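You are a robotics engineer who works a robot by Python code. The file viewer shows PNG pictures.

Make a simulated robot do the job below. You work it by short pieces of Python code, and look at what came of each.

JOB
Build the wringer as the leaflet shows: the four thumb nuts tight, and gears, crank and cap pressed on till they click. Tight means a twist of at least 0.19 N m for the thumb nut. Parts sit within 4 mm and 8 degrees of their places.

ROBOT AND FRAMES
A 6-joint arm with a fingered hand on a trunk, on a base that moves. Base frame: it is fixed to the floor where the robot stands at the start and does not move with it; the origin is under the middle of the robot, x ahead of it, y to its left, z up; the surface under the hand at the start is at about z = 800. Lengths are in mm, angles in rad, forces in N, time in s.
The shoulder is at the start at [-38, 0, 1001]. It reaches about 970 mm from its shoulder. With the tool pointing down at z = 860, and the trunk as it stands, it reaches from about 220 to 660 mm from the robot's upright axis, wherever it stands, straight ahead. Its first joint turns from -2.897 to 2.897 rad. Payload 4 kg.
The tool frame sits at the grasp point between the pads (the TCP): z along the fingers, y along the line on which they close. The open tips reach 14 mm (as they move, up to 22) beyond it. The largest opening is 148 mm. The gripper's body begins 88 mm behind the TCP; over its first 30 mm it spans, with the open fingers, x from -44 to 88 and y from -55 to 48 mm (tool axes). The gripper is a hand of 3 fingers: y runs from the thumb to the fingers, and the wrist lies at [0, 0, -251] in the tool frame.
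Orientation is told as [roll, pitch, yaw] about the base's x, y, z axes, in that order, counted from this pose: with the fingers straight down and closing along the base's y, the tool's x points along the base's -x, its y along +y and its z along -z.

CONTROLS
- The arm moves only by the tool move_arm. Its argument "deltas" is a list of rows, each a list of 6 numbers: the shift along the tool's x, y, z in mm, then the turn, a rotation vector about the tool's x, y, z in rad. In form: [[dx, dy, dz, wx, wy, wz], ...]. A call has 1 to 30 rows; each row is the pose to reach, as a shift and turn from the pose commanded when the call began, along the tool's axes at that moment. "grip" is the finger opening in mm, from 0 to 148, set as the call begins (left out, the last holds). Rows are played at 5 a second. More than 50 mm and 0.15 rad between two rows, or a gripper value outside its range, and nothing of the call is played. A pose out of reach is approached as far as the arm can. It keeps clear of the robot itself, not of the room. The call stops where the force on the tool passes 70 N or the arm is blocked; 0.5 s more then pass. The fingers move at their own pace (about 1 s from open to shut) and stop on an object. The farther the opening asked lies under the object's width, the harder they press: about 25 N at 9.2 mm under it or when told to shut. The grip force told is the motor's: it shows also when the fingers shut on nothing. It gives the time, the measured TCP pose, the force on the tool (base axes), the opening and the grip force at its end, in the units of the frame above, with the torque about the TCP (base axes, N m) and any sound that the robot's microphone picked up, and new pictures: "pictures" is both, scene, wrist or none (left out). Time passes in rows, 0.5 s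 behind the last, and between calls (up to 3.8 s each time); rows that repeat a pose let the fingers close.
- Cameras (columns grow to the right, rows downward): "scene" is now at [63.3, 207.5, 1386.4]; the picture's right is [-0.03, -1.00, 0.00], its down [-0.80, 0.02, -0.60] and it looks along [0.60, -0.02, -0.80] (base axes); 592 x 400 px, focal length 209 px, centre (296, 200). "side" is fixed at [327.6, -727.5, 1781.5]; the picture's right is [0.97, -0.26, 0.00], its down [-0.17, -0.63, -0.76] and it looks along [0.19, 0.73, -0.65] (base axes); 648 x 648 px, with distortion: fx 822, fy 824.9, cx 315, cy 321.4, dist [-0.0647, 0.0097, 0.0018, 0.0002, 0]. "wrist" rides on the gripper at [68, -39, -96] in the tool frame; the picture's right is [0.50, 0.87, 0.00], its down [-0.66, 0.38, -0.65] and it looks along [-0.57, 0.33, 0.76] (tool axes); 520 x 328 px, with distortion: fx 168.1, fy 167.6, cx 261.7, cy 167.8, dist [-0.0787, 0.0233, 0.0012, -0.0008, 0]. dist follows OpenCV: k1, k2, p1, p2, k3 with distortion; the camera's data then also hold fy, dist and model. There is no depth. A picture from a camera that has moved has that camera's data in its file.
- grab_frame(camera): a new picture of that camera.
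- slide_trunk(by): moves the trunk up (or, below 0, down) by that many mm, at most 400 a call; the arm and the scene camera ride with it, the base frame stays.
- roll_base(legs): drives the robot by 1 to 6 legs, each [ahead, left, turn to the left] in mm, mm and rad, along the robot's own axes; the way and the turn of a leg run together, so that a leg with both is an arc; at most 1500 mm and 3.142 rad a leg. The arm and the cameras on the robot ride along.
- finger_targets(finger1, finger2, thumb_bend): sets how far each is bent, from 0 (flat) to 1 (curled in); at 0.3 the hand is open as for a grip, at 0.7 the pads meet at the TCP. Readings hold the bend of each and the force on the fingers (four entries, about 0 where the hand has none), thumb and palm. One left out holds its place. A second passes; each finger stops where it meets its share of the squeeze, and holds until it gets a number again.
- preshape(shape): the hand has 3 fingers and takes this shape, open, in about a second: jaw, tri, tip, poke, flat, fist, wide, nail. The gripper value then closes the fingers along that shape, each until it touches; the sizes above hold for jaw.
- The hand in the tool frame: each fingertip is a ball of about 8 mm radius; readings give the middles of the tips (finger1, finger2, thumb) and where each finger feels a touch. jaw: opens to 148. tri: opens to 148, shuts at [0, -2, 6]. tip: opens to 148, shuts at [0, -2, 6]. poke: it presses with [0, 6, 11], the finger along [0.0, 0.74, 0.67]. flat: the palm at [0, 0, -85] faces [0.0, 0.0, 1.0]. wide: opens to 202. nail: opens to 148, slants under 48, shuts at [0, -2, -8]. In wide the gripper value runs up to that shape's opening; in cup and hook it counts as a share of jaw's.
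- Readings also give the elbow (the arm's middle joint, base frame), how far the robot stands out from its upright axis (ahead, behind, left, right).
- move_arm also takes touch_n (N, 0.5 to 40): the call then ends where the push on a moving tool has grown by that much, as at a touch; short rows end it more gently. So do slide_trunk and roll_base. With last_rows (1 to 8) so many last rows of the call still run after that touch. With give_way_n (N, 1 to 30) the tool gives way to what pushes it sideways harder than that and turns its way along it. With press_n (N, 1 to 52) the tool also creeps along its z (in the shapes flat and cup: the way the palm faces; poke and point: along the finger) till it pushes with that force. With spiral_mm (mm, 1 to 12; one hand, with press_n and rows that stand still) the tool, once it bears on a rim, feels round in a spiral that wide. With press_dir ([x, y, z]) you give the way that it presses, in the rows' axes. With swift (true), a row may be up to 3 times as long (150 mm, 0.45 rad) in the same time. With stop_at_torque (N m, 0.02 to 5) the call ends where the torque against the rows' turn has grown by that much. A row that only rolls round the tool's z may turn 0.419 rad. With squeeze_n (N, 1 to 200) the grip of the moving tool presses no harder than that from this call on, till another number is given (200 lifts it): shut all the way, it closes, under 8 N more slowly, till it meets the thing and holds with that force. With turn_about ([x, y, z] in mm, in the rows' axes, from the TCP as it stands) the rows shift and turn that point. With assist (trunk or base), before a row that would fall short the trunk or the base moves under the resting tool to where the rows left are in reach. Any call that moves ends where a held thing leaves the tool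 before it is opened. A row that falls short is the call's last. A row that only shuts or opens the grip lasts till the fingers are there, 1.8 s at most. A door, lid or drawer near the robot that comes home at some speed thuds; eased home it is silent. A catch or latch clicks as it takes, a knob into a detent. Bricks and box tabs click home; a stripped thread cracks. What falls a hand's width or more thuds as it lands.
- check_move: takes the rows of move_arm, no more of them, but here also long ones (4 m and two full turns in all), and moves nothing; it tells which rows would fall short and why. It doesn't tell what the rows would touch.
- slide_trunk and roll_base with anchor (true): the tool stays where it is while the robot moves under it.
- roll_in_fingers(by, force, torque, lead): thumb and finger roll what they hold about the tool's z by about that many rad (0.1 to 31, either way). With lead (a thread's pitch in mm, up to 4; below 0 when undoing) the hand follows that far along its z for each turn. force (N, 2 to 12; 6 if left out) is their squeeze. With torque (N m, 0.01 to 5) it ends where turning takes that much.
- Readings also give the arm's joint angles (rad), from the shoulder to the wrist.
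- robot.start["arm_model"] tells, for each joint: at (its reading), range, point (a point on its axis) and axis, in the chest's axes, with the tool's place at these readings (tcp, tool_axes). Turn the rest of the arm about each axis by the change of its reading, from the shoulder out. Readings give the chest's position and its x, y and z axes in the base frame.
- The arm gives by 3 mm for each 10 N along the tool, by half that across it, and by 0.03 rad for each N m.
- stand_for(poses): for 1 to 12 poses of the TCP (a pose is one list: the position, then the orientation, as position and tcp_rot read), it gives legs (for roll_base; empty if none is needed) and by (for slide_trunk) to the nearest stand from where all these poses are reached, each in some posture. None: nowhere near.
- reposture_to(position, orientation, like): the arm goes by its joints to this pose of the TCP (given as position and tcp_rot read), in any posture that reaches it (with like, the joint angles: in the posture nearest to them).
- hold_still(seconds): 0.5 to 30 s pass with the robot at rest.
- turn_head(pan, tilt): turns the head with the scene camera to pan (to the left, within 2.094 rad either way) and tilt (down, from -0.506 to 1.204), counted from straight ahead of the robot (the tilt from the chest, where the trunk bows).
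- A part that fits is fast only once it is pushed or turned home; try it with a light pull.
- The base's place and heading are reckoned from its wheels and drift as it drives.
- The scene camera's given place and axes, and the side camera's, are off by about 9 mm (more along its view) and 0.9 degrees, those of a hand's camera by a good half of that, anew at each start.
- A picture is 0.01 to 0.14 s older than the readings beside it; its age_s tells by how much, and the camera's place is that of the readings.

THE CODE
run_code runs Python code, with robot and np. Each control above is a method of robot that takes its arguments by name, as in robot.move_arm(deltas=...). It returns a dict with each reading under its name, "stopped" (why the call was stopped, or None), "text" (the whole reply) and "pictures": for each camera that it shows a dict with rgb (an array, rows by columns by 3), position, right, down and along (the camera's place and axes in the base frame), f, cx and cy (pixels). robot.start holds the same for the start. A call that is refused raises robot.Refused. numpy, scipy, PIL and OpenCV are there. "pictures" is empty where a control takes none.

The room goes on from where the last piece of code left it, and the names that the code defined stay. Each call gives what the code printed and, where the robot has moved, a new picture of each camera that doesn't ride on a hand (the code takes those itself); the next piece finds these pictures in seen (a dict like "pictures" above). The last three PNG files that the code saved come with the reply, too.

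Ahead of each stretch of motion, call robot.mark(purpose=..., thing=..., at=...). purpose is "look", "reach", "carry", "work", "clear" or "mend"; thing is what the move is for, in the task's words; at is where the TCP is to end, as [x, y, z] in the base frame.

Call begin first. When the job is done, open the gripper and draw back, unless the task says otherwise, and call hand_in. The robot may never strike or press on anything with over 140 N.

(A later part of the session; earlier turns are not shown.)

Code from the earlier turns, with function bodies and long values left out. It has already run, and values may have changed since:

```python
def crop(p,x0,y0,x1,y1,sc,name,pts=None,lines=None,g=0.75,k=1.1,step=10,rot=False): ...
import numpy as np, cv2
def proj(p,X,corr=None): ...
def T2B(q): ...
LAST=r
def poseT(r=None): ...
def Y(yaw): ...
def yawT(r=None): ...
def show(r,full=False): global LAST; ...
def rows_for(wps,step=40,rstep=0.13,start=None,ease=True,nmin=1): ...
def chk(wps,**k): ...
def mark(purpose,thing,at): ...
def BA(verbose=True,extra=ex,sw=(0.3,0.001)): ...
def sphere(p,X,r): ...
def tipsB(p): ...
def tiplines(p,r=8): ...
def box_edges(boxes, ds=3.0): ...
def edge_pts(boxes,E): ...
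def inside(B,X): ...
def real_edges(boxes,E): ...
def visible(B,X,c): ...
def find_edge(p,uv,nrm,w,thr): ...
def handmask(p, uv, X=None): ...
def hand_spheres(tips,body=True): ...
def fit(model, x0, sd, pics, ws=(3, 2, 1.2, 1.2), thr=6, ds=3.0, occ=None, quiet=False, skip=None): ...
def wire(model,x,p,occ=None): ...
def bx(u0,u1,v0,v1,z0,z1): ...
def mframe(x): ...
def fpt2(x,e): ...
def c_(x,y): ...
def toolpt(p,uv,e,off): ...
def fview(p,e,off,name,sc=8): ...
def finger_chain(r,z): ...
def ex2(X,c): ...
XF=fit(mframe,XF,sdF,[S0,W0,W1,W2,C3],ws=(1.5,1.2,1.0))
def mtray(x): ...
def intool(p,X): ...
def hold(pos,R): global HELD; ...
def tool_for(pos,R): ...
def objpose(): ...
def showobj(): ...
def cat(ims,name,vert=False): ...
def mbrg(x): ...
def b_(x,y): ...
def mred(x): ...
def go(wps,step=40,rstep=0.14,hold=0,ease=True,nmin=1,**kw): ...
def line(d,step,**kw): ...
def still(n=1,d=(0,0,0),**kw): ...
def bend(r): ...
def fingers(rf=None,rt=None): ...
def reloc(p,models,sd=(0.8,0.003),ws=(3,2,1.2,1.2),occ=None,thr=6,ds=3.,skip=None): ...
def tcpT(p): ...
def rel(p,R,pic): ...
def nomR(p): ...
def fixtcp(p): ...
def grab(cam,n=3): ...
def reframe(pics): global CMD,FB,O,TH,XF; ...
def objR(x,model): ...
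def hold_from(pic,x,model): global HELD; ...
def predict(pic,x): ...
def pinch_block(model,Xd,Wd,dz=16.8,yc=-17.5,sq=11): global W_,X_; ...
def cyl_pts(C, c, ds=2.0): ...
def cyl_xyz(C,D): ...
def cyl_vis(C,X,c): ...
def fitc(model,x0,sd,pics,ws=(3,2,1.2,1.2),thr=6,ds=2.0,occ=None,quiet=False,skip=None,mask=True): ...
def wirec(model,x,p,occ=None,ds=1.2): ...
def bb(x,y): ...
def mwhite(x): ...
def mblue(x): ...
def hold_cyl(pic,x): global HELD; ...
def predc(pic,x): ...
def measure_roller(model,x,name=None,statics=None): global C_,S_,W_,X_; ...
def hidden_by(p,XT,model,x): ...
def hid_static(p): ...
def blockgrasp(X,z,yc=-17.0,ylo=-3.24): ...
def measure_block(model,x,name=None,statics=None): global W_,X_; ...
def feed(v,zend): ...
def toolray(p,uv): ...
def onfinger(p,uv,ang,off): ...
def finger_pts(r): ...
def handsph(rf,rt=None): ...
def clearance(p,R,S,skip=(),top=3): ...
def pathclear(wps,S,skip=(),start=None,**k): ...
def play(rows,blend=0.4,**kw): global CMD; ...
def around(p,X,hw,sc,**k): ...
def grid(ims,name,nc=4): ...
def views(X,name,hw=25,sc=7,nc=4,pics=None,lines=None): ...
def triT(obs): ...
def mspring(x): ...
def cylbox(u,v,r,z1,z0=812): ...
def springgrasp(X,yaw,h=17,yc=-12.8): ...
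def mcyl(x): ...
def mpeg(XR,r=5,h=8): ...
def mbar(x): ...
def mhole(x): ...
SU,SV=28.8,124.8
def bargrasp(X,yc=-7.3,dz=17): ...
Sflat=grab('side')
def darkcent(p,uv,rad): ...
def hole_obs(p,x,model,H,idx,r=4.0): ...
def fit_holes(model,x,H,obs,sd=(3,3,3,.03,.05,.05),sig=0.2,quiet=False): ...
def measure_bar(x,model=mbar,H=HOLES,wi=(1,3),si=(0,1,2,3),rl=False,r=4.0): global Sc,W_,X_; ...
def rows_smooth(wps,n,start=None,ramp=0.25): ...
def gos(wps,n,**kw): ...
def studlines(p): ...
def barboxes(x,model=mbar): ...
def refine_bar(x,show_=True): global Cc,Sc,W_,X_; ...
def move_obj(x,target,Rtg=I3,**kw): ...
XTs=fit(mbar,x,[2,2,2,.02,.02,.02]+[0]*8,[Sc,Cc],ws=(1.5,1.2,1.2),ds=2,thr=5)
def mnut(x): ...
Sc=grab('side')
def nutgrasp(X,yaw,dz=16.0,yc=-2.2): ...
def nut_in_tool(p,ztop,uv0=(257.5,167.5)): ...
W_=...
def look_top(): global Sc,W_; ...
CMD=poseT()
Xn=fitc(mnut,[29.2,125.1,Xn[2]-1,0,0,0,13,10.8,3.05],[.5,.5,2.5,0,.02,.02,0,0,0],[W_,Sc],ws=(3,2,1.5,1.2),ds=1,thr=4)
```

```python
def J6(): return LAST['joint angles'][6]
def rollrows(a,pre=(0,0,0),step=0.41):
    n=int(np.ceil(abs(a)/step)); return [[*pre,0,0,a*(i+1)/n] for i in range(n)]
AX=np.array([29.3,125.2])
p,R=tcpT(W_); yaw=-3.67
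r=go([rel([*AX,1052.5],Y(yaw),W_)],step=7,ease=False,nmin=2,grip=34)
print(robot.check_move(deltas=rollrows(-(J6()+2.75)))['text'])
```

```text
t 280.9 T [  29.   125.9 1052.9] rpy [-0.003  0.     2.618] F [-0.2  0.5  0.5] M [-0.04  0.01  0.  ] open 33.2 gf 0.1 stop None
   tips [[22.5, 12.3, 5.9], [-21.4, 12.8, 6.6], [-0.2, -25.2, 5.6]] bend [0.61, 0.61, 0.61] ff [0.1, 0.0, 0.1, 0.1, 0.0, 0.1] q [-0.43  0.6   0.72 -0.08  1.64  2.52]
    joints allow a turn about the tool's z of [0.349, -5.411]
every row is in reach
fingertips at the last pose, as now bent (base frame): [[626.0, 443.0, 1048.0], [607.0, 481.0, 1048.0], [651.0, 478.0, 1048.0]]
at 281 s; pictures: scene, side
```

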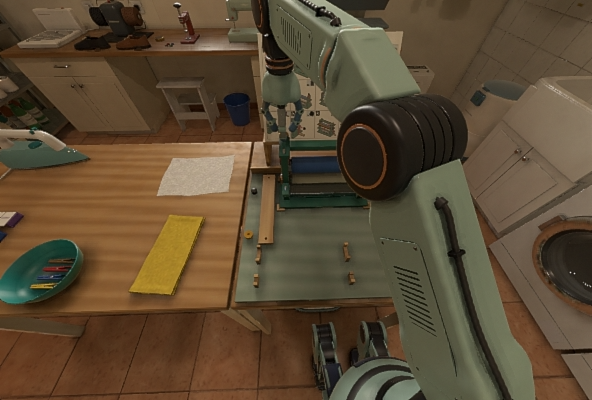

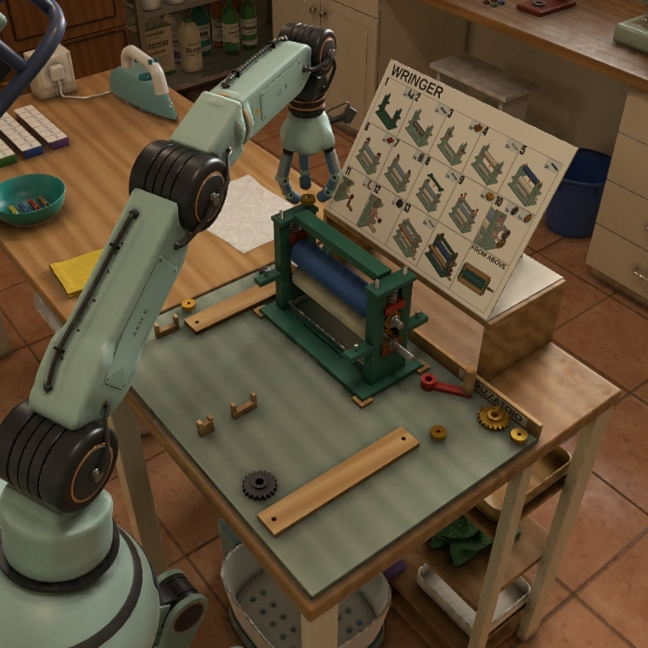

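```python
def nutz(ax,z0,name=None,pics=None):
    global Sc
    Sc=grab('side',5); zs=[]
    x=np.array([ax[0],ax[1],z0,0,0,0,13,10.8,3.05])
    x=fitc(mnut,x,[0.01,0.01,3,0,0,0,0,0,0],[Sc],ws=(2,1.5,1.2,1.2),ds=.7,thr=4,quiet=True)
    if name: c=proj(Sc,T2B(x[:3])[None])[0]; crop(Sc,c[0]-25,c[1]-25,c[0]+25,c[1]+15,14,name,lines=wirec(mnut,x,Sc))
    print('nut z',x[2].round(2)); return x[2]
z0=nutz(AX,1026,'a.png')
r=play(rollrows(-(J6()+2.75)),grip=18)
look_top(); print(tcpT(W_)[0])
z0=nutz(AX,1026,'b.png')
crop(W_,170,115,340,220,7,'c.png',lines=wire(mbar,XTs,W_)+tiplines(W_))
```

```text
nut z 1026.21
t 284.0 T [  30.5  126.  1055.2] rpy [0.001 0.001 1.602] F [-0.6  0.1 -0.6] M [0.01 0.03 0.04] open 16.8 gf 0.1 stop None
   tips [[14.7, 9.0, 5.6], [-13.8, 7.4, 6.7], [-0.2, -16.7, 5.7]] bend [0.65, 0.65, 0.65] ff [0.1, 0.0, 0.0, 0.0, 0.0, 0.0] q [-0.43  0.61  0.7  -0.08  1.66 -2.75]
    joints allow a turn about the tool's z of [5.76, -0.175]
reloc n 447 rms 0.36 dTCP [-0.28  0.78 -1.62] drot [ 0.0012 -0.0002 -0.0032]
reloc n 1383 rms 0.34 dTCP [-0.61 -0.51  1.06] drot [-0.0019 -0.0016 -0.0012]
[  27.74961805  125.36795013 1053.00937834]
nut z 1028.85
at 284 s; pictures: scene, side, a.png, b.png, c.png
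```

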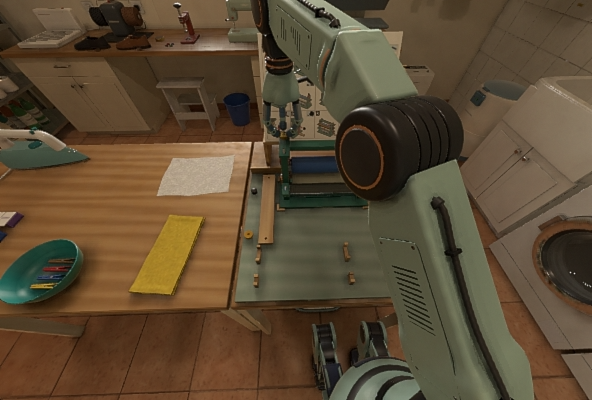

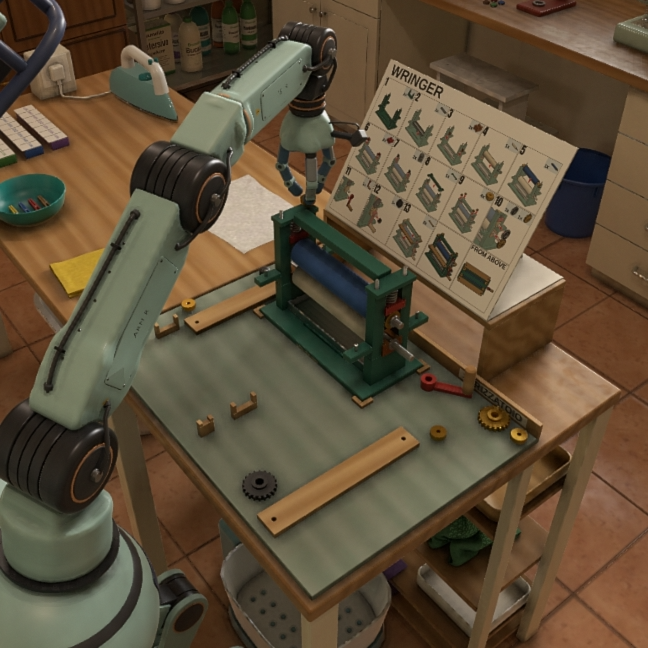

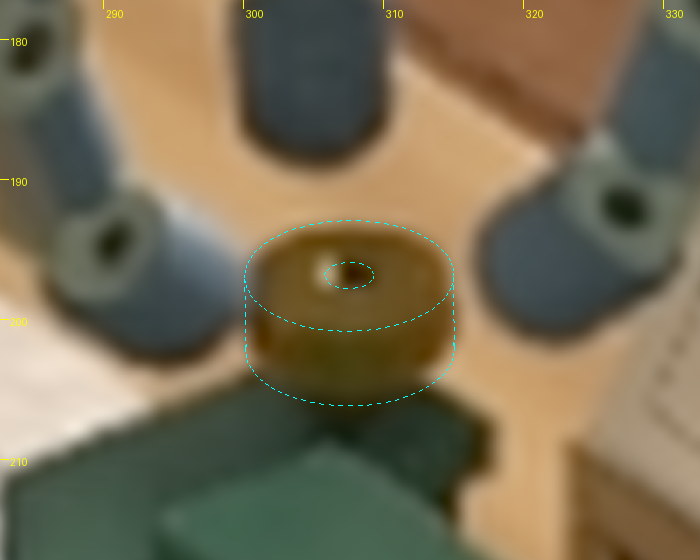

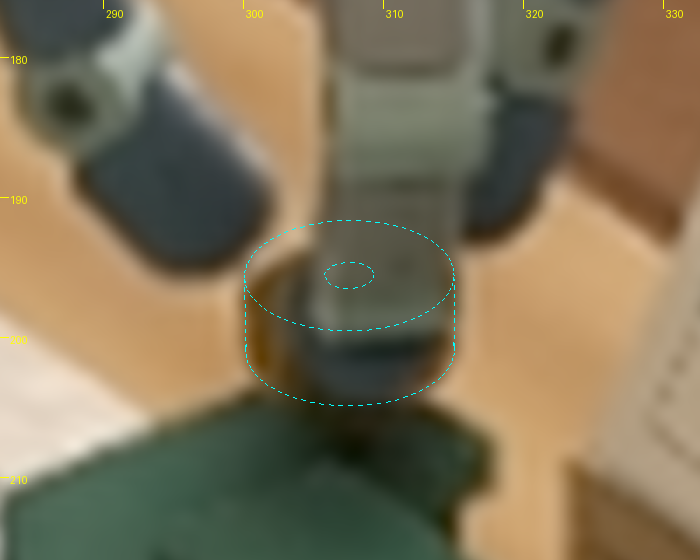

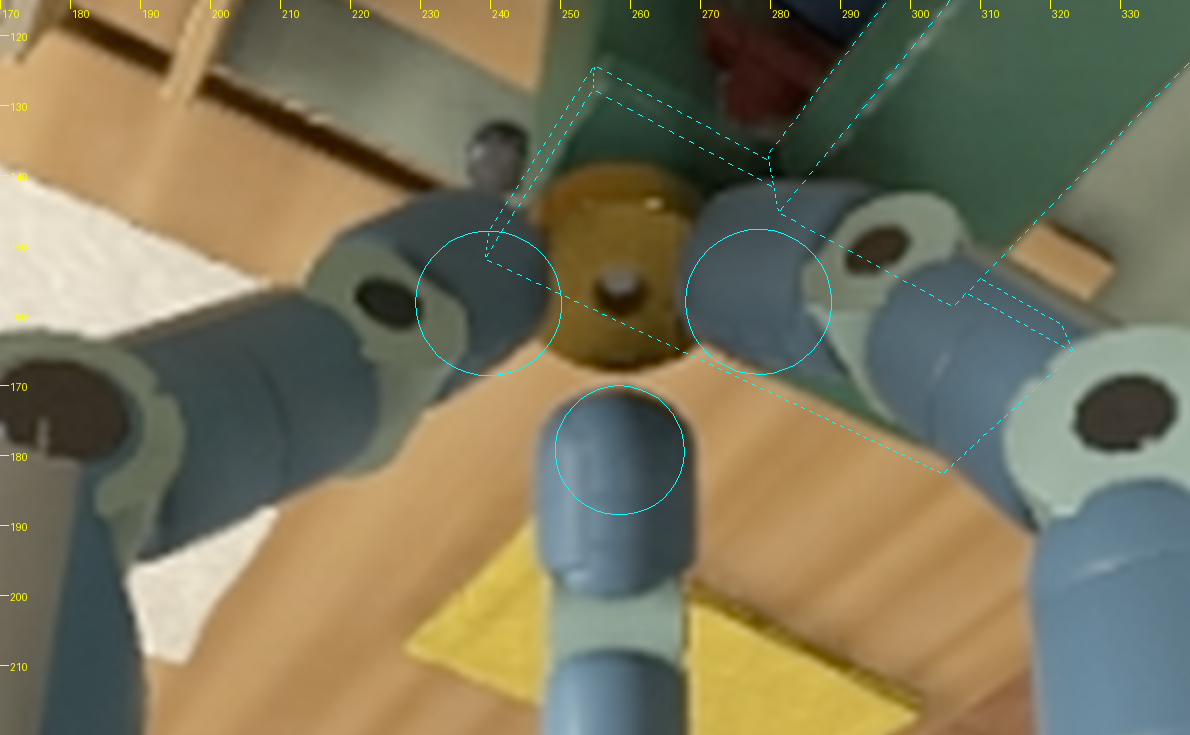

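```python
Xn=fitc(mnut,[*AX,1026,0,0,0,13,10.8,3.05],[2,2,.01,0,0,0,0,0,0],[W_],ws=(3,2,1.2),ds=.7,thr=4); t=intool(W_,Xn[:3]); print(t)
Sc=grab('side'); xf=fit(mframe,XF,[2,2,.01]+[0]*17,[Sc],ws=(2,1.5,1.2),ds=3,thr=6,skip=hid_static(Sc)); 
xf=fit(mframe,XF,[2,2,.01]+[0]*17,[Sflat],ws=(2,1.5,1.2),ds=3,thr=6,skip=hid_static(Sflat))
crop(W_,210,115,310,200,10,'c.png',lines=wirec(mnut,Xn,W_))
```

```text
fit [  28.444  124.696 1026.       0.       0.       0.      13.      10.8      3.05 ] 
  sd [0.159 0.138 0.01  0.    0.    0.    0.    0.    0.   ] n [83] rms 0.3
[ 0.70088165 -0.73255517 27.00778206]
Traceback (most recent call last):
  File "code133", line 2, in <module>
    Sc=grab('side'); xf=fit(mframe,XF,[2,2,.01]+[0]*17,[Sc],ws=(2,1.5,1.2),ds=3,thr=6,skip=hid_static(Sc));
                        ~~~^^^^^^^^^^^^^^^^^^^^^^^^^^^^^^^^^^^^^^^^^^^^^^^^^^^^^^^^^^^^^^^^^^^^^^^^^^^^^^^
TypeError: hid_static.<locals>.<lambda>() takes 1 positional argument but 2 were given
at 284 s; pictures: none, as the robot has not moved
```

```python
sk=lambda p,X: hid_static(p)(X)
Sc=grab('side')
for S_ in(Sflat,Sc):
    try: xf=fit(mframe,XF,[2,2,.01]+[0]*17,[S_],ws=(2,1.5,1.2),ds=3,thr=6,skip=sk,quiet=True); print(xf[:3].round(4))
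    except Exception as e: print(e)
r=play([[0.25,-0.3,2.2,0,0,0],[0.5,-0.6,4.4,0,0,0],[0.5,-0.6,6.0,0,0,0]])
zA=r['position'][2]
r=play(rollrows(2.72-J6()),press_n=4,stop_at_torque=0.12); print(r['text'][-400:])
look_top(); print(tcpT(W_)[0])
Xn=fitc(mnut,[*AX,1025,0,0,0,13,10.8,3.05],[1,1,3,0,0,0,0,0,0],[W_,Sc],ws=(3,2,1.2),ds=.7,thr=4); t=intool(W_,Xn[:3]); print(t)
z0=nutz(AX,1025,'b.png')
crop(W_,210,115,310,200,10,'c.png',lines=wirec(mnut,Xn,W_))
```

```text
only integers, slices (`:`), ellipsis (`...`), numpy.newaxis (`None`) and integer or boolean arrays are valid indices
only integers, slices (`:`), ellipsis (`...`), numpy.newaxis (`None`) and integer or boolean arrays are valid indices
t 284.8 T [  28.9  126.1 1050.3] rpy [0.001 0.001 1.601] F [ 0.7 -0.2  4.5] M [-0.04  0.01 -0.01] open 17.3 gf 0.1 stop None
   tips [[14.0, 9.0, 6.1], [-15.0, 7.8, 5.8], [-0.2, -16.7, 5.7]] bend [0.65, 0.65, 0.65] ff [2.9, 0.6, 0.0, 0.1, 1.5, 0.1] q [-0.43  0.6   0.72 -0.08  1.64 -2.75]
    touch [[11.7, 7.1, 11.1], [-9.5, 6.0, 10.9], [-0.4, -13.8, 10.9]]
    joints allow a turn about the tool's z of [5.76, -0.175]
t 288.1 T [  28.5  123.9 1050.9] rpy [-0.001  0.002  2.414] F [-0.2 -4.3  6. ] M [-0.05  0.02 -0.01] open 18.7 gf 2.6 stop None
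   tips [[13.2, 6.4, 5.2], [-11.1, 7.8, 4.9], [-0.2, -14.1, 4.2]] bend [0.67, 0.67, 0.65] ff [5.3, 2.0, 0.0, 0.0, 0.6, 0.0] q [-0.43  0.59  0.74 -0.08  1.63  2.72]
    touch [[10.4, 6.2, 11.5], [-10.8, 6.0, 11.8], [-0.3, -12.7, 11.6]]
    joints allow a turn about the tool's z of [0.175, -5.585]
, -0.082, 1.63, 2.721]
elbow: [391.0, 220.0, 1239.7]
joints allow a turn about the tool's z of: [0.175, -5.585]
trunk travel left (down, up): [-150.0, 167.0]
robot x, y, heading: [216.2, 33.4, 0.401]
stands out: [656.0, 316.0, 336.0, 260.0]
chest position: [154.2, 8.0, 1007.0]
chest axes: [[0.9015, 0.386, -0.1957], [-0.3935, 0.9193, 0.0006], [0.1802, 0.0765, 0.9807]]
head pan, tilt: [-0.03, 0.929]
reloc n 882 rms 0.44 dTCP [-1.15  0.32 -1.64] drot [0.0004 0.0001 0.0054]
reloc n 1399 rms 0.35 dTCP [-0.67 -0.58  1.13] drot [-0.0019 -0.0019 -0.0014]
[  28.87805315  123.8252322  1048.18473607]
fit [  29.924  125.314 1025.933    0.       0.       0.      13.      10.8      3.05 ] 
  sd [0.208 0.26  0.322 0.    0.    0.    0.    0.    0.   ] n [50, 84] rms 0.26
[-0.2252448  -1.76247519 22.25512682]
nut z 1026.89
at 288 s; pictures: scene, side, b.png, c.png
```

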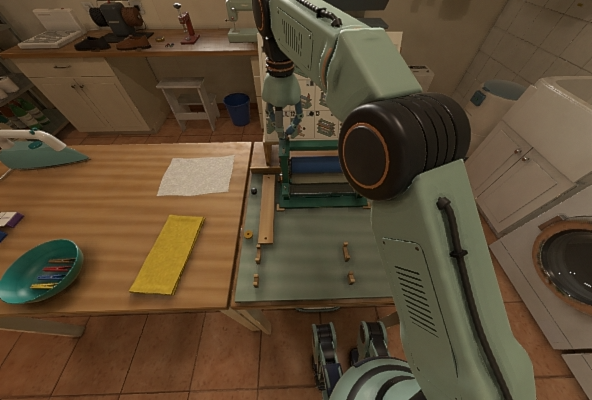

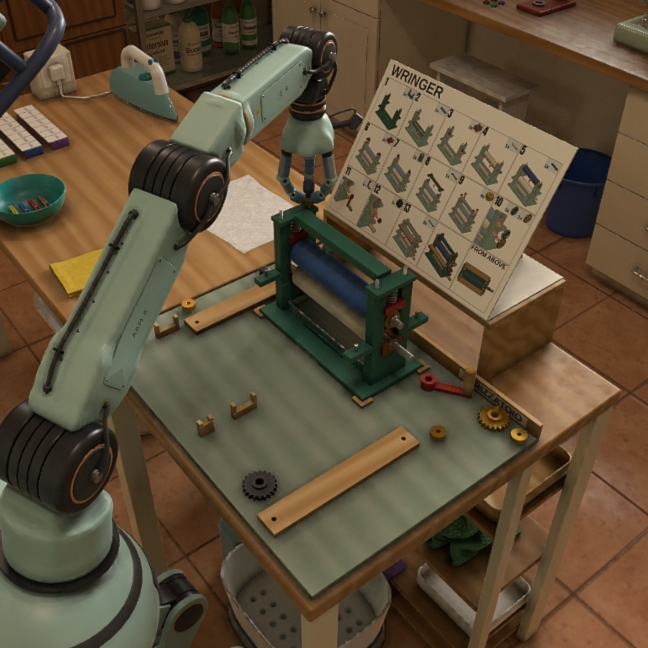

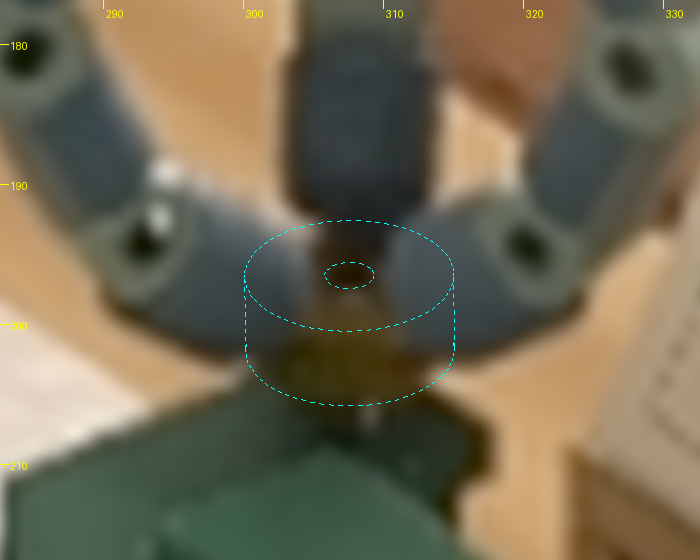

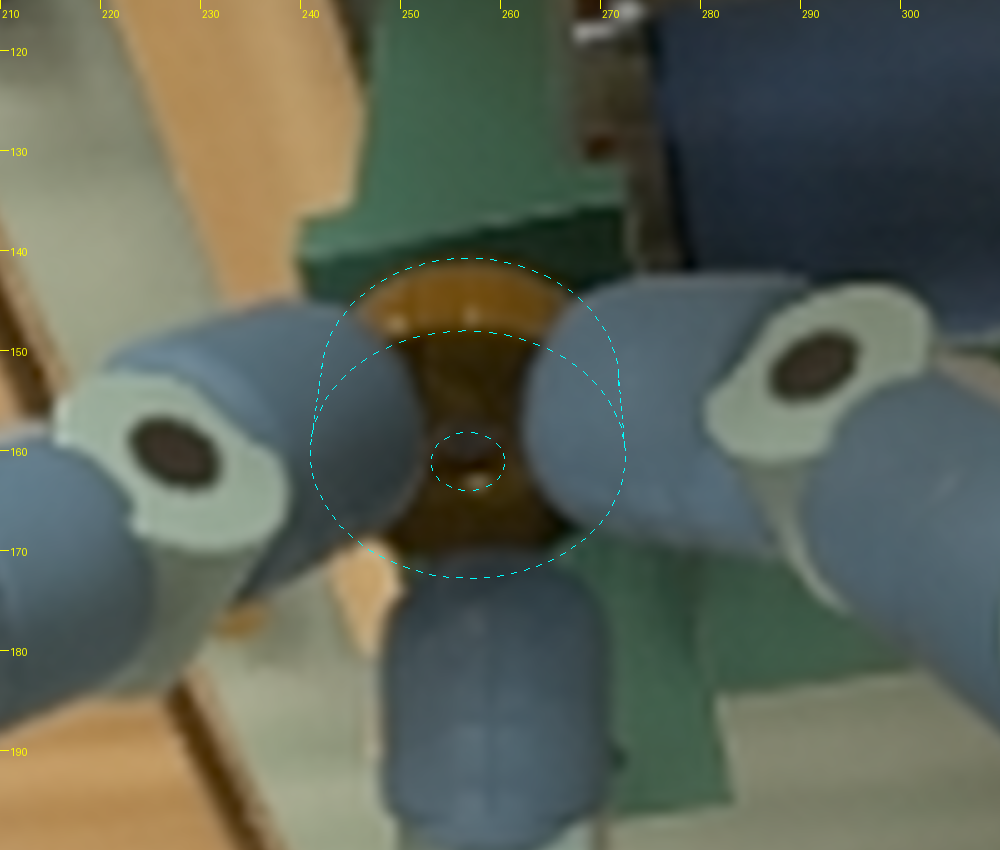

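```python
r=go([rel([*AX,1052.5],Y(-3.87),W_)],step=3,ease=False,nmin=2,grip=34)
look_top(); print(tcpT(W_)[0])
Xn=fitc(mnut,[*AX,1025,0,0,0,13,10.8,3.05],[1,1,3,0,0,0,0,0,0],[W_,Sc],ws=(3,2,1.2),ds=.7,thr=4); t=intool(W_,Xn[:3]); print(t)
z0=nutz(AX,1025,'b.png')
crop(W_,210,115,310,200,10,'c.png',lines=wirec(mnut,Xn,W_))
crop(Sc,260,180,330,230,14,'a.png')
```

```text
t 289.0 T [  30.3  127.8 1051.9] rpy [0.001 0.002 2.412] F [-1.1  0.6  0.4] M [-0.02  0.02  0.01] open 33.5 gf 0.1 stop None
   tips [[21.9, 12.4, 5.7], [-20.7, 11.8, 6.7], [-0.4, -25.2, 6.0]] bend [0.61, 0.61, 0.61] ff [0.0, 0.0, 0.1, 0.1, 0.0, 0.1] q [-0.43  0.61  0.71 -0.08  1.65  2.73]
    joints allow a turn about the tool's z of [0.175, -5.585]
reloc n 913 rms 0.44 dTCP [-0.95  0.62 -1.65] drot [-0.0036  0.0003 -0.0022]
reloc n 1402 rms 0.37 dTCP [-0.66 -0.61  1.15] drot [-0.0021 -0.0019 -0.0016]
[  29.91762576  127.56620054 1050.61441999]
fit [  29.603  125.939 1024.819    0.       0.       0.      13.      10.8      3.05 ] 
  sd [0.139 0.094 0.176 0.    0.    0.    0.    0.    0.   ] n [179, 173] rms 0.24
[ 0.7360613   1.32277473 25.80414274]
nut z 1025.4
at 289 s; pictures: scene, side, b.png, c.png, a.png
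```

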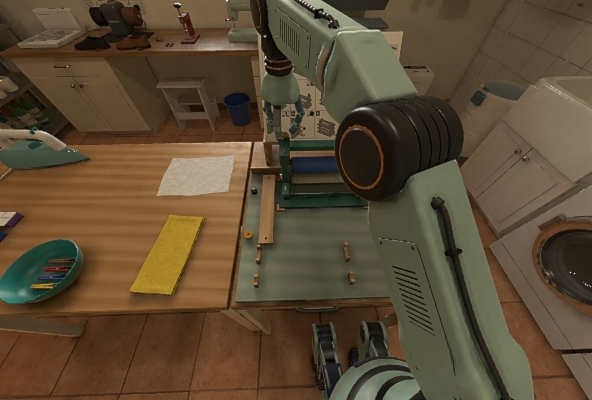

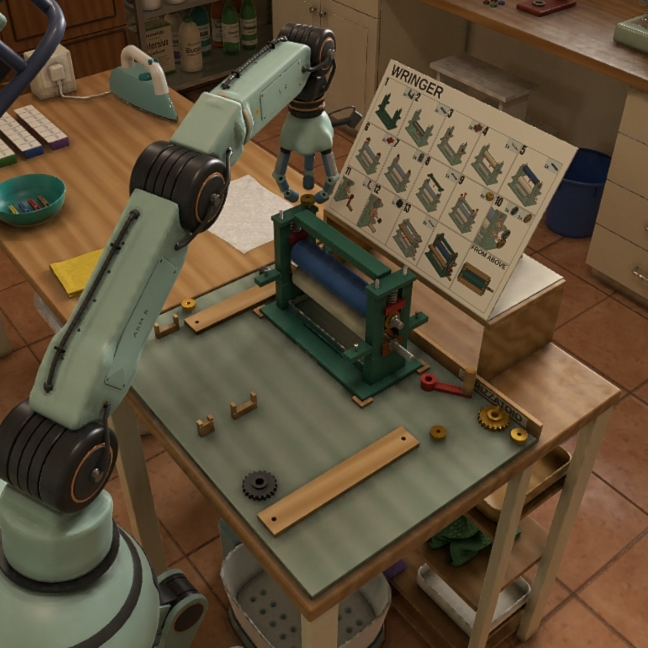

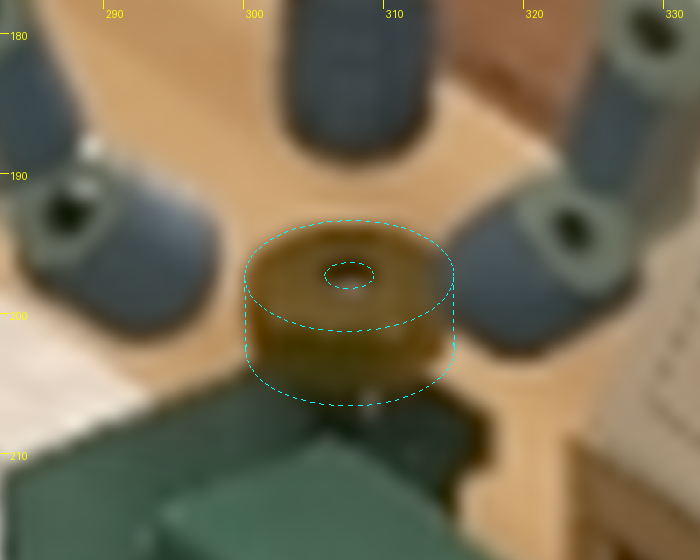

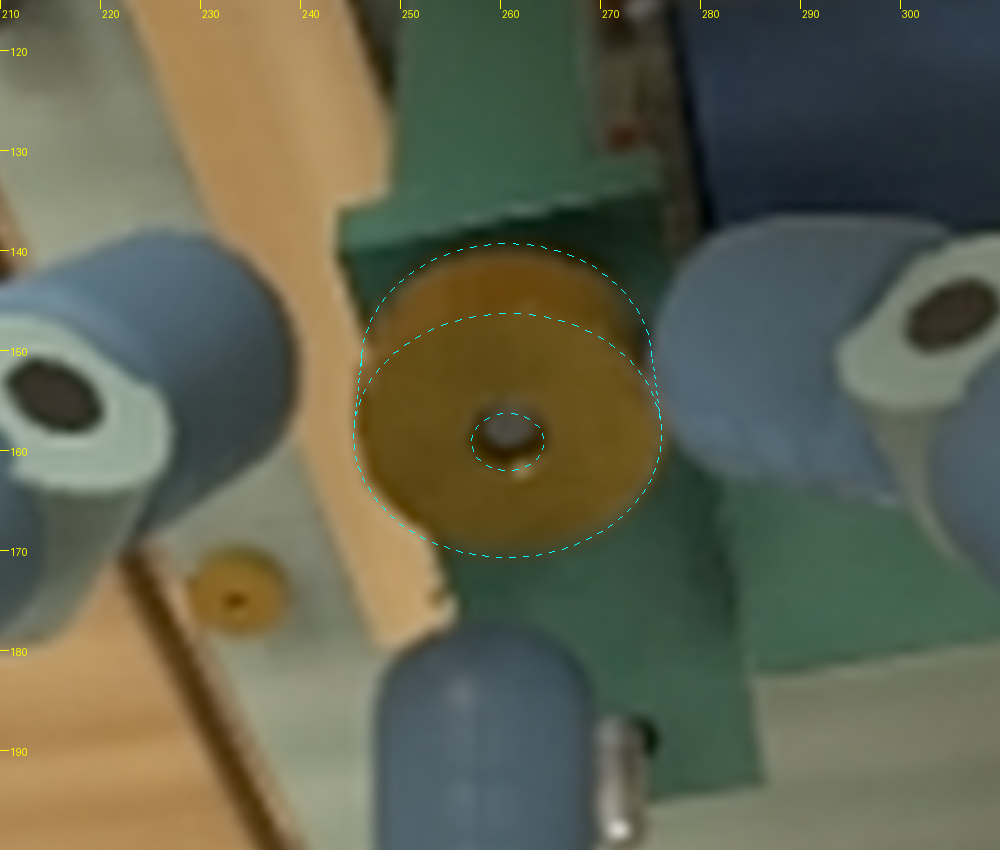

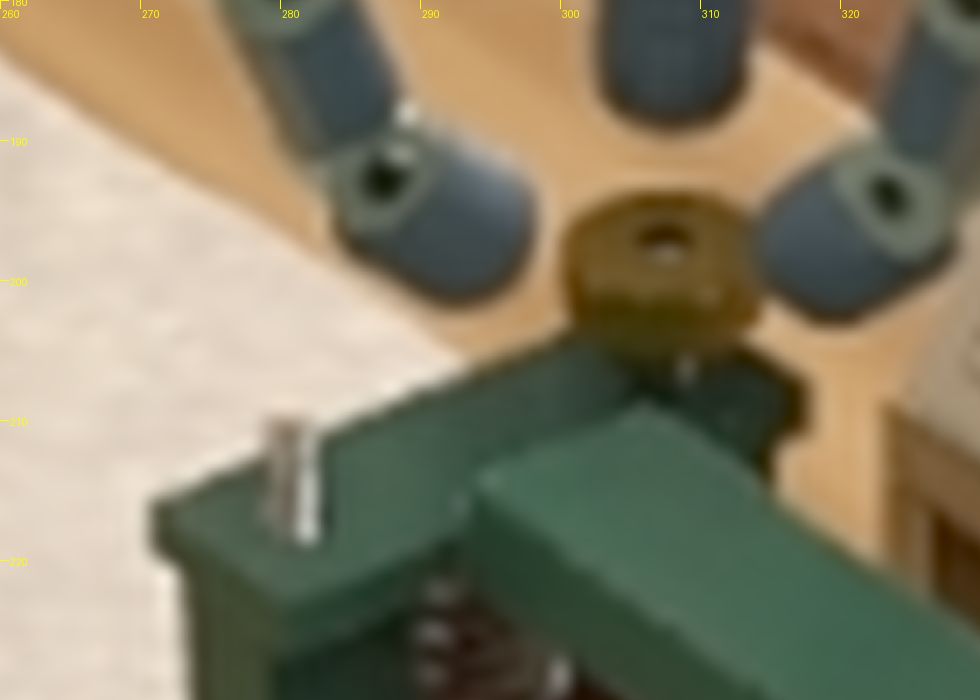

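```python
def nut_meas(ax,z0,name=None,side=True):
    global Xn
    look_top()
    Xn=fitc(mnut,[*ax,z0,0,0,0,13,10.8,3.05],[.3,.3,2,0,0,0,0,0,0],[W_]+([Sc] if side else []),ws=(2,1.5,1.2),ds=.7,thr=4,quiet=True)
    t=intool(W_,Xn[:3]); print('nut',Xn[:3].round(2),'in tool',t.round(2))
    if name: crop(W_,210,115,310,200,8,name,lines=wirec(mnut,Xn,W_))
    return t
def cycle(down,up,a=5.42,shift=(0,0),back=None):
    pre=[shift[0],shift[1],down]; rows=[[*pre,0,0,0]]*2+rollrows(a,pre,0.418)
    pu=[shift[0],shift[1],down-up]; b=a if back is None else back; n=int(np.ceil(b/0.418))
    rows+=[[*pu,0,0,a]]*2+[[*pu,0,0,a-b*(i+1)/n] for i in range(n)]
    return play(rows,blend=0)
d=CMD[1].T@np.array([-1.0,-1.9,0.3])
r=play([[*d,0,0,0]]+rollrows(-(J6()+2.72),d,0.418),grip=21,blend=0)
t=nut_meas(AX,1025,'a.png')
r=cycle(t[2]-10.8-11.8+3.0,t[2]-10.8-11.8+3.0-0.87)
t=nut_meas(AX,1024.2,'b.png')
```

```text
t 292.3 T [  30.7  125.4 1053.5] rpy [0.006 0.    1.574] F [ 0.2 -0.3 -0.3] M [-0.01  0.01  0.  ] open 20.9 gf 0.0 stop None
   tips [[15.5, 8.8, 6.1], [-16.3, 8.7, 6.2], [-0.1, -18.9, 6.0]] bend [0.64, 0.64, 0.64] ff [0.1, 0.0, 0.0, 0.0, 0.1, 0.0] q [-0.43  0.61  0.7  -0.08  1.66 -2.72]
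    joints allow a turn about the tool's z of [5.585, -0.175]
reloc n 447 rms 0.4 dTCP [-0.17  0.71 -0.88] drot [ 0.0001 -0.0005 -0.0102]
reloc n 1396 rms 0.37 dTCP [-0.75 -0.66  1.2 ] drot [-0.0021 -0.0021 -0.0015]
nut [  28.88  125.38 1024.95] in tool [-0.24 -1.28 26.64]
t 298.7 T [  28.7  125.8 1050.1] rpy [0.002 0.001 1.577] F [ 0.4 -0.8  0.4] M [-0.01 -0.01 -0.01] open 21.6 gf 0.0 stop None
   tips [[15.5, 8.8, 6.1], [-16.3, 8.7, 6.2], [0.2, -17.8, 5.8]] bend [0.65, 0.64, 0.64] ff [0.0, 0.1, 0.1, 0.1, 0.1, 0.0] q [-0.43  0.6   0.72 -0.08  1.64 -2.72]
    joints allow a turn about the tool's z of [5.585, -0.175]
reloc n 427 rms 0.51 dTCP [-0.64  0.55 -0.41] drot [ 0.0001 -0.0062 -0.0164]
reloc n 1385 rms 0.34 dTCP [-0.55 -0.49  1.02] drot [-0.0019 -0.0018 -0.0013]
nut [  28.71  125.63 1023.2 ] in tool [-1.26 -0.73 27.15]
at 299 s; pictures: scene, side, a.png, b.png
```

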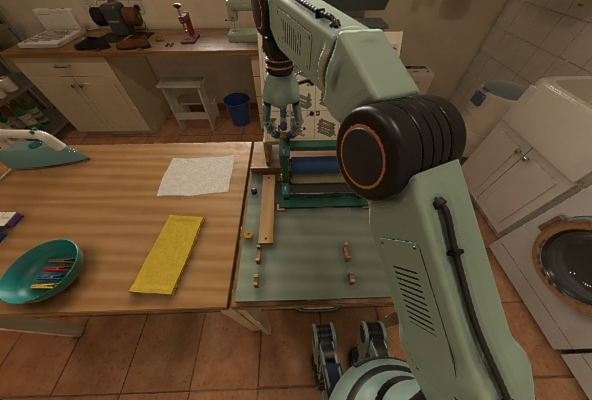

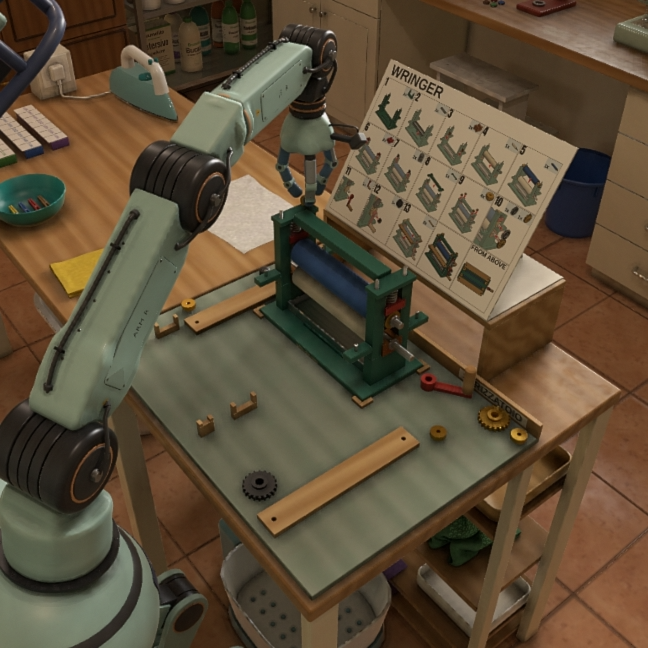

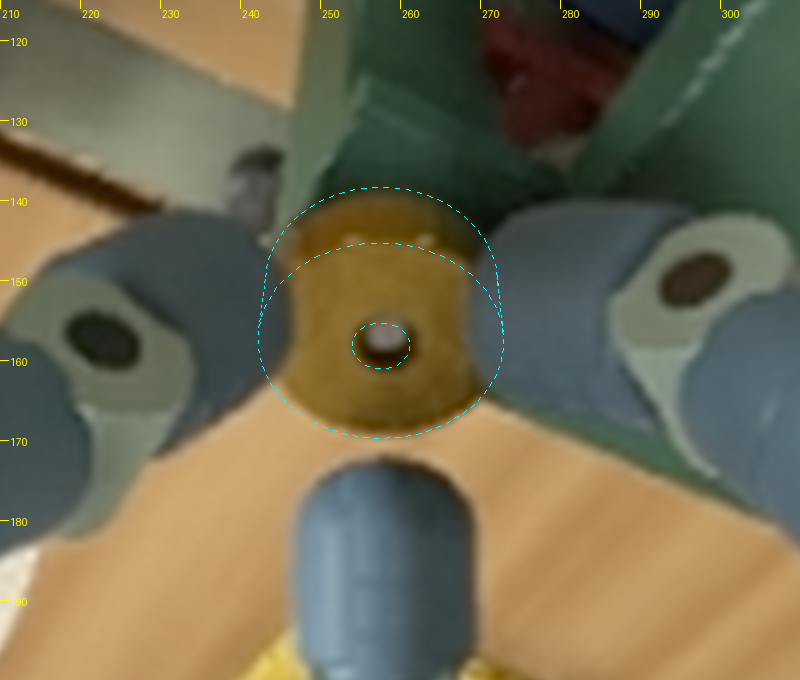

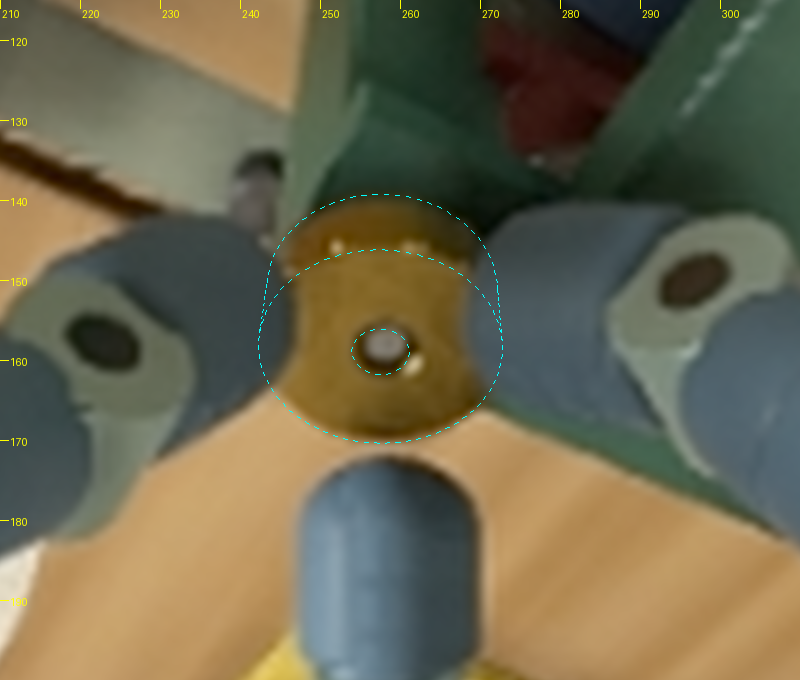

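```python
def cycle(down,up,a=5.42,shift=(0,0),back=None,**kw):
    pre=[shift[0],shift[1],down]; rows=[[*pre,0,0,0]]*2+rollrows(a,pre,0.418)
    pu=[shift[0],shift[1],down-up]; b=a if back is None else back; n=int(np.ceil(b/0.418))
    rows+=[[*pu,0,0,a]]*2+[[*pu,0,0,a-b*(i+1)/n] for i in range(n)]
    return play(rows,blend=0,**kw)
ims=[]
for i in range(4):
    if i<3: r=cycle(7.0,6.13)
    else: r=cycle(5.9,5.5,grip=17)
    W_=grab('wrist'); ims.append(crop(W_,235,130,285,180,8,None))
    if r['stopped']: break
grid(ims,'a.png')
t=nut_meas(AX,1020.5,'b.png')
```

```text
t 305.2 T [  28.7  125.7 1049.9] rpy [ 0.005 -0.003  1.582] F [-0.4  0.1  1. ] M [-0.02 -0.03 -0.01] open 19.9 gf 0.1 stop None
   tips [[15.5, 8.8, 6.1], [-16.3, 8.7, 6.2], [0.2, -17.8, 5.8]] bend [0.64, 0.64, 0.65] ff [0.0, 0.1, 0.0, 0.0, 0.0, 0.0] q [-0.42  0.6   0.72 -0.08  1.65 -2.73]
    joints allow a turn about the tool's z of [5.585, -0.175]
t 311.5 T [  28.7  125.4 1049.8] rpy [ 0.003 -0.003  1.576] F [-0.4 -0.5  0.1] M [ 0.01 -0.02  0.01] open 21.7 gf 0.0 stop None
   tips [[15.6, 9.2, 4.6], [-16.3, 8.7, 6.2], [0.2, -17.8, 5.8]] bend [0.65, 0.64, 0.64] ff [0.0, 0.0, 0.1, 0.0, 0.0, 0.1] q [-0.43  0.6   0.72 -0.08  1.64 -2.72]
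    joints allow a turn about the tool's z of [5.585, -0.175]
t 318.0 T [  29.2  126.3 1048.4] rpy [ 0.004 -0.003  1.58 ] F [ 0.1  0.8 -0.1] M [0.04 0.01 0.  ] open 20.3 gf 0.0 stop None
   tips [[15.9, 9.6, 6.1], [-16.3, 8.7, 6.2], [-0.6, -19.1, 6.2]] bend [0.64, 0.64, 0.65] ff [0.0, 0.0, 0.0, 0.1, 0.0, 0.1] q [-0.43  0.6   0.73 -0.08  1.63 -2.73]
    joints allow a turn about the tool's z of [5.585, -0.175]
t 322.0 T [  28.7  125.6 1048.8] rpy [-0.001 -0.003  2.459] F [0.7 0.7 0. ] M [-0.03  0.01  0.02] open 17.6 gf 0.0 stop stopped in row 19: the held thing left the tool; the commanded pose is now the measured one
   tips [[14.2, 7.6, 5.5], [-13.9, 8.3, 6.4], [0.4, -16.5, 6.0]] bend [0.65, 0.66, 0.65] ff [0.1, 0.1, 0.1, 0.0, 0.0, 0.0] q [-0.42  0.6   0.74 -0.08  1.63  2.68]
    joints allow a turn about the tool's z of [0.175, -5.585]
    stopped in row 19 the held thing left the tool; the commanded pose is now the measured one
reloc n 914 rms 0.44 dTCP [-0.09  0.27 -2.26] drot [-0.0026  0.0028 -0.0025]
reloc n 1394 rms 0.34 dTCP [-0.58 -0.7   1.44] drot [-0.0015 -0.0007 -0.0014]
nut [  29.5   125.93 1020.8 ] in tool [-0.85 -1.3  26.73]
at 322 s; pictures: scene, side, a.png, b.png
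```

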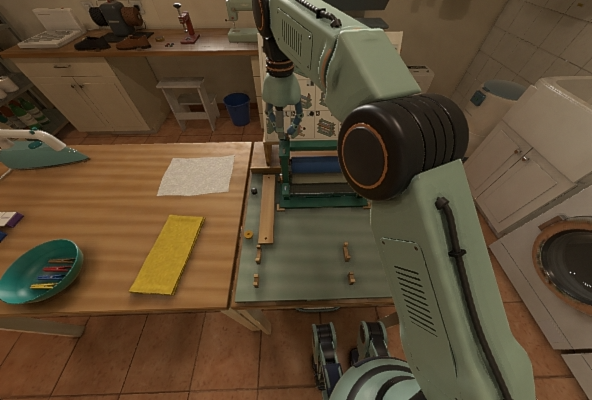

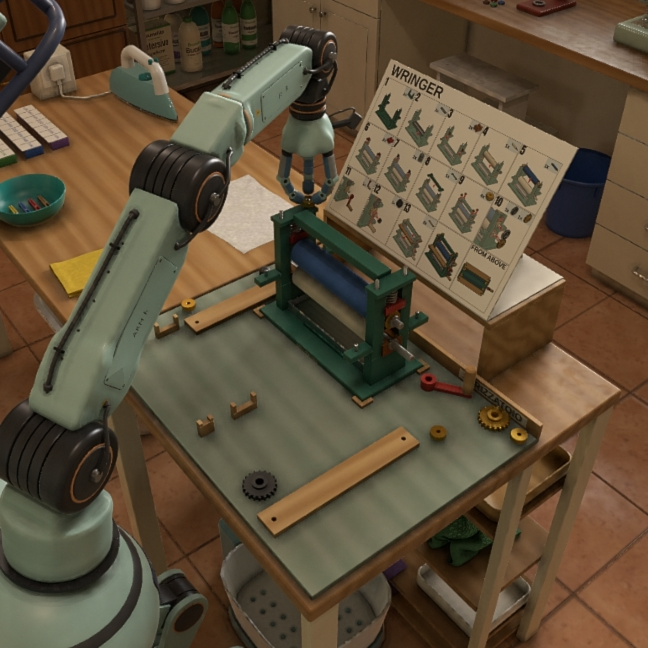

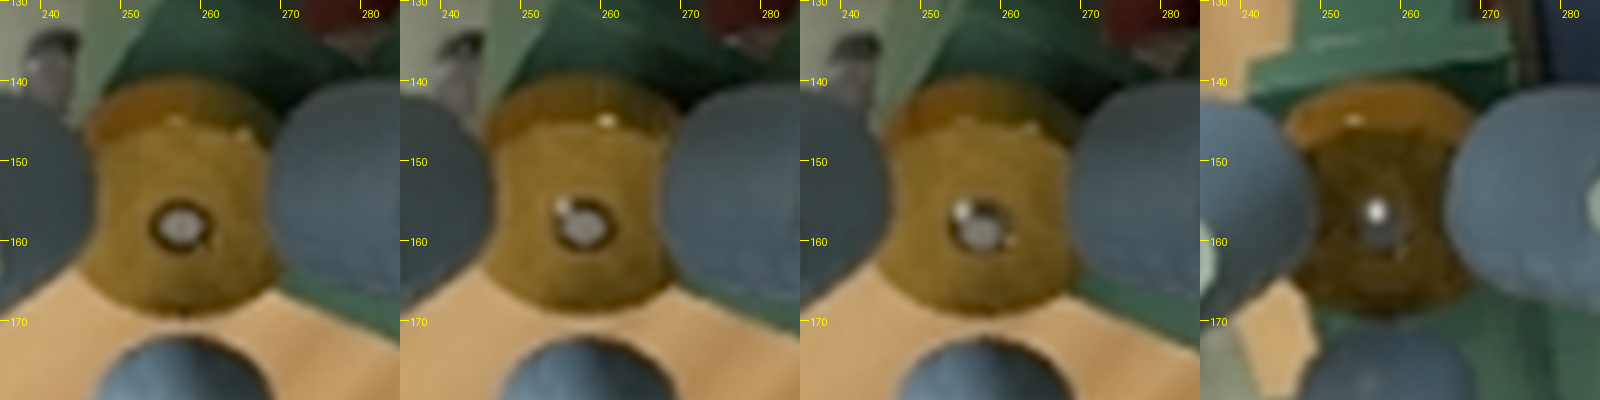

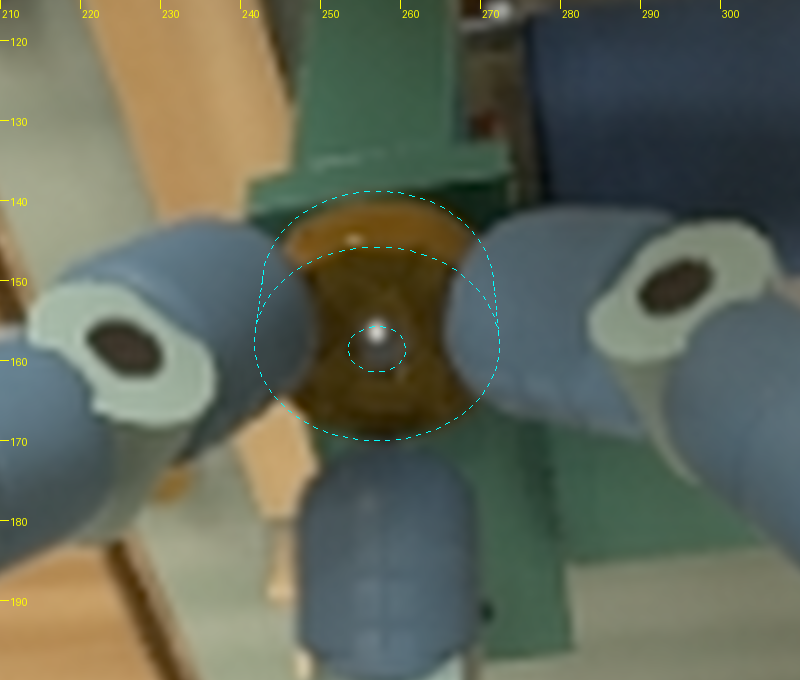

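```python
def windback(to=-2.72,d=(0,0,0),**kw):
    rows=([[*d,0,0,0]] if np.any(d) else [])+rollrows(to-J6(),d,0.418); return play(rows,blend=0,**kw)
def stud_pro(p):
    return crop(p,235,130,285,180,8,None)
ims=[]
r=windback(); W_=grab('wrist'); ims.append(stud_pro(W_))
for i in range(2):
    r=cycle(5.9,5.03)
    if r['stopped']: r=windback()
    W_=grab('wrist'); ims.append(stud_pro(W_))
grid(ims,'a.png')
t=nut_meas(AX,1019.5,'b.png')
```

```text
t 324.9 T [  28.6  125.5 1049.1] rpy [0.002 0.002 1.571] F [ 0.1 -0.5  1. ] M [-0.01  0.04  0.05] open 17.6 gf 0.0 stop None
   tips [[14.2, 7.6, 5.5], [-13.9, 8.3, 6.4], [0.4, -16.5, 6.0]] bend [0.65, 0.66, 0.65] ff [0.0, 0.1, 0.1, 0.0, 0.0, 0.1] q [-0.43  0.6   0.72 -0.08  1.64 -2.72]
    joints allow a turn about the tool's z of [5.585, -0.175]
t 331.4 T [  29.8  124.6 1048.6] rpy [ 0.006 -0.004  1.57 ] F [0.2 0.8 0. ] M [ 0.01 -0.   -0.01] open 15.3 gf 0.1 stop None
   tips [[13.9, 9.5, 6.2], [-13.9, 8.3, 6.4], [0.2, -17.2, 5.9]] bend [0.65, 0.65, 0.66] ff [0.1, 0.0, 0.1, 0.0, 0.0, 0.0] q [-0.42  0.6   0.73 -0.08  1.63 -2.72]
    joints allow a turn about the tool's z of [5.585, -0.175]
t 338.0 T [  30.1  124.1 1048.2] rpy [-0.002 -0.005  1.569] F [-0.6  0.5 -0.3] M [-0.02 -0.01 -0.01] open 16.5 gf 0.0 stop None
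   tips [[15.0, 8.2, 5.4], [-13.9, 8.3, 6.4], [0.0, -16.3, 6.0]] bend [0.65, 0.65, 0.66] ff [0.0, 0.2, 0.0, 0.0, 0.0, 0.1] q [-0.42  0.59  0.75 -0.08  1.62 -2.72]
    joints allow a turn about the tool's z of [5.585, -0.175]
reloc n 430 rms 0.36 dTCP [ 0.28  0.92 -1.75] drot [ 0.0005 -0.0007  0.0003]
reloc n 1388 rms 0.35 dTCP [-0.61 -0.89  1.73] drot [-0.0016 -0.0005 -0.0018]
nut [  29.26  125.96 1019.34] in tool [-1.92 -1.28 26.8 ]
at 338 s; pictures: scene, side, a.png, b.png
```

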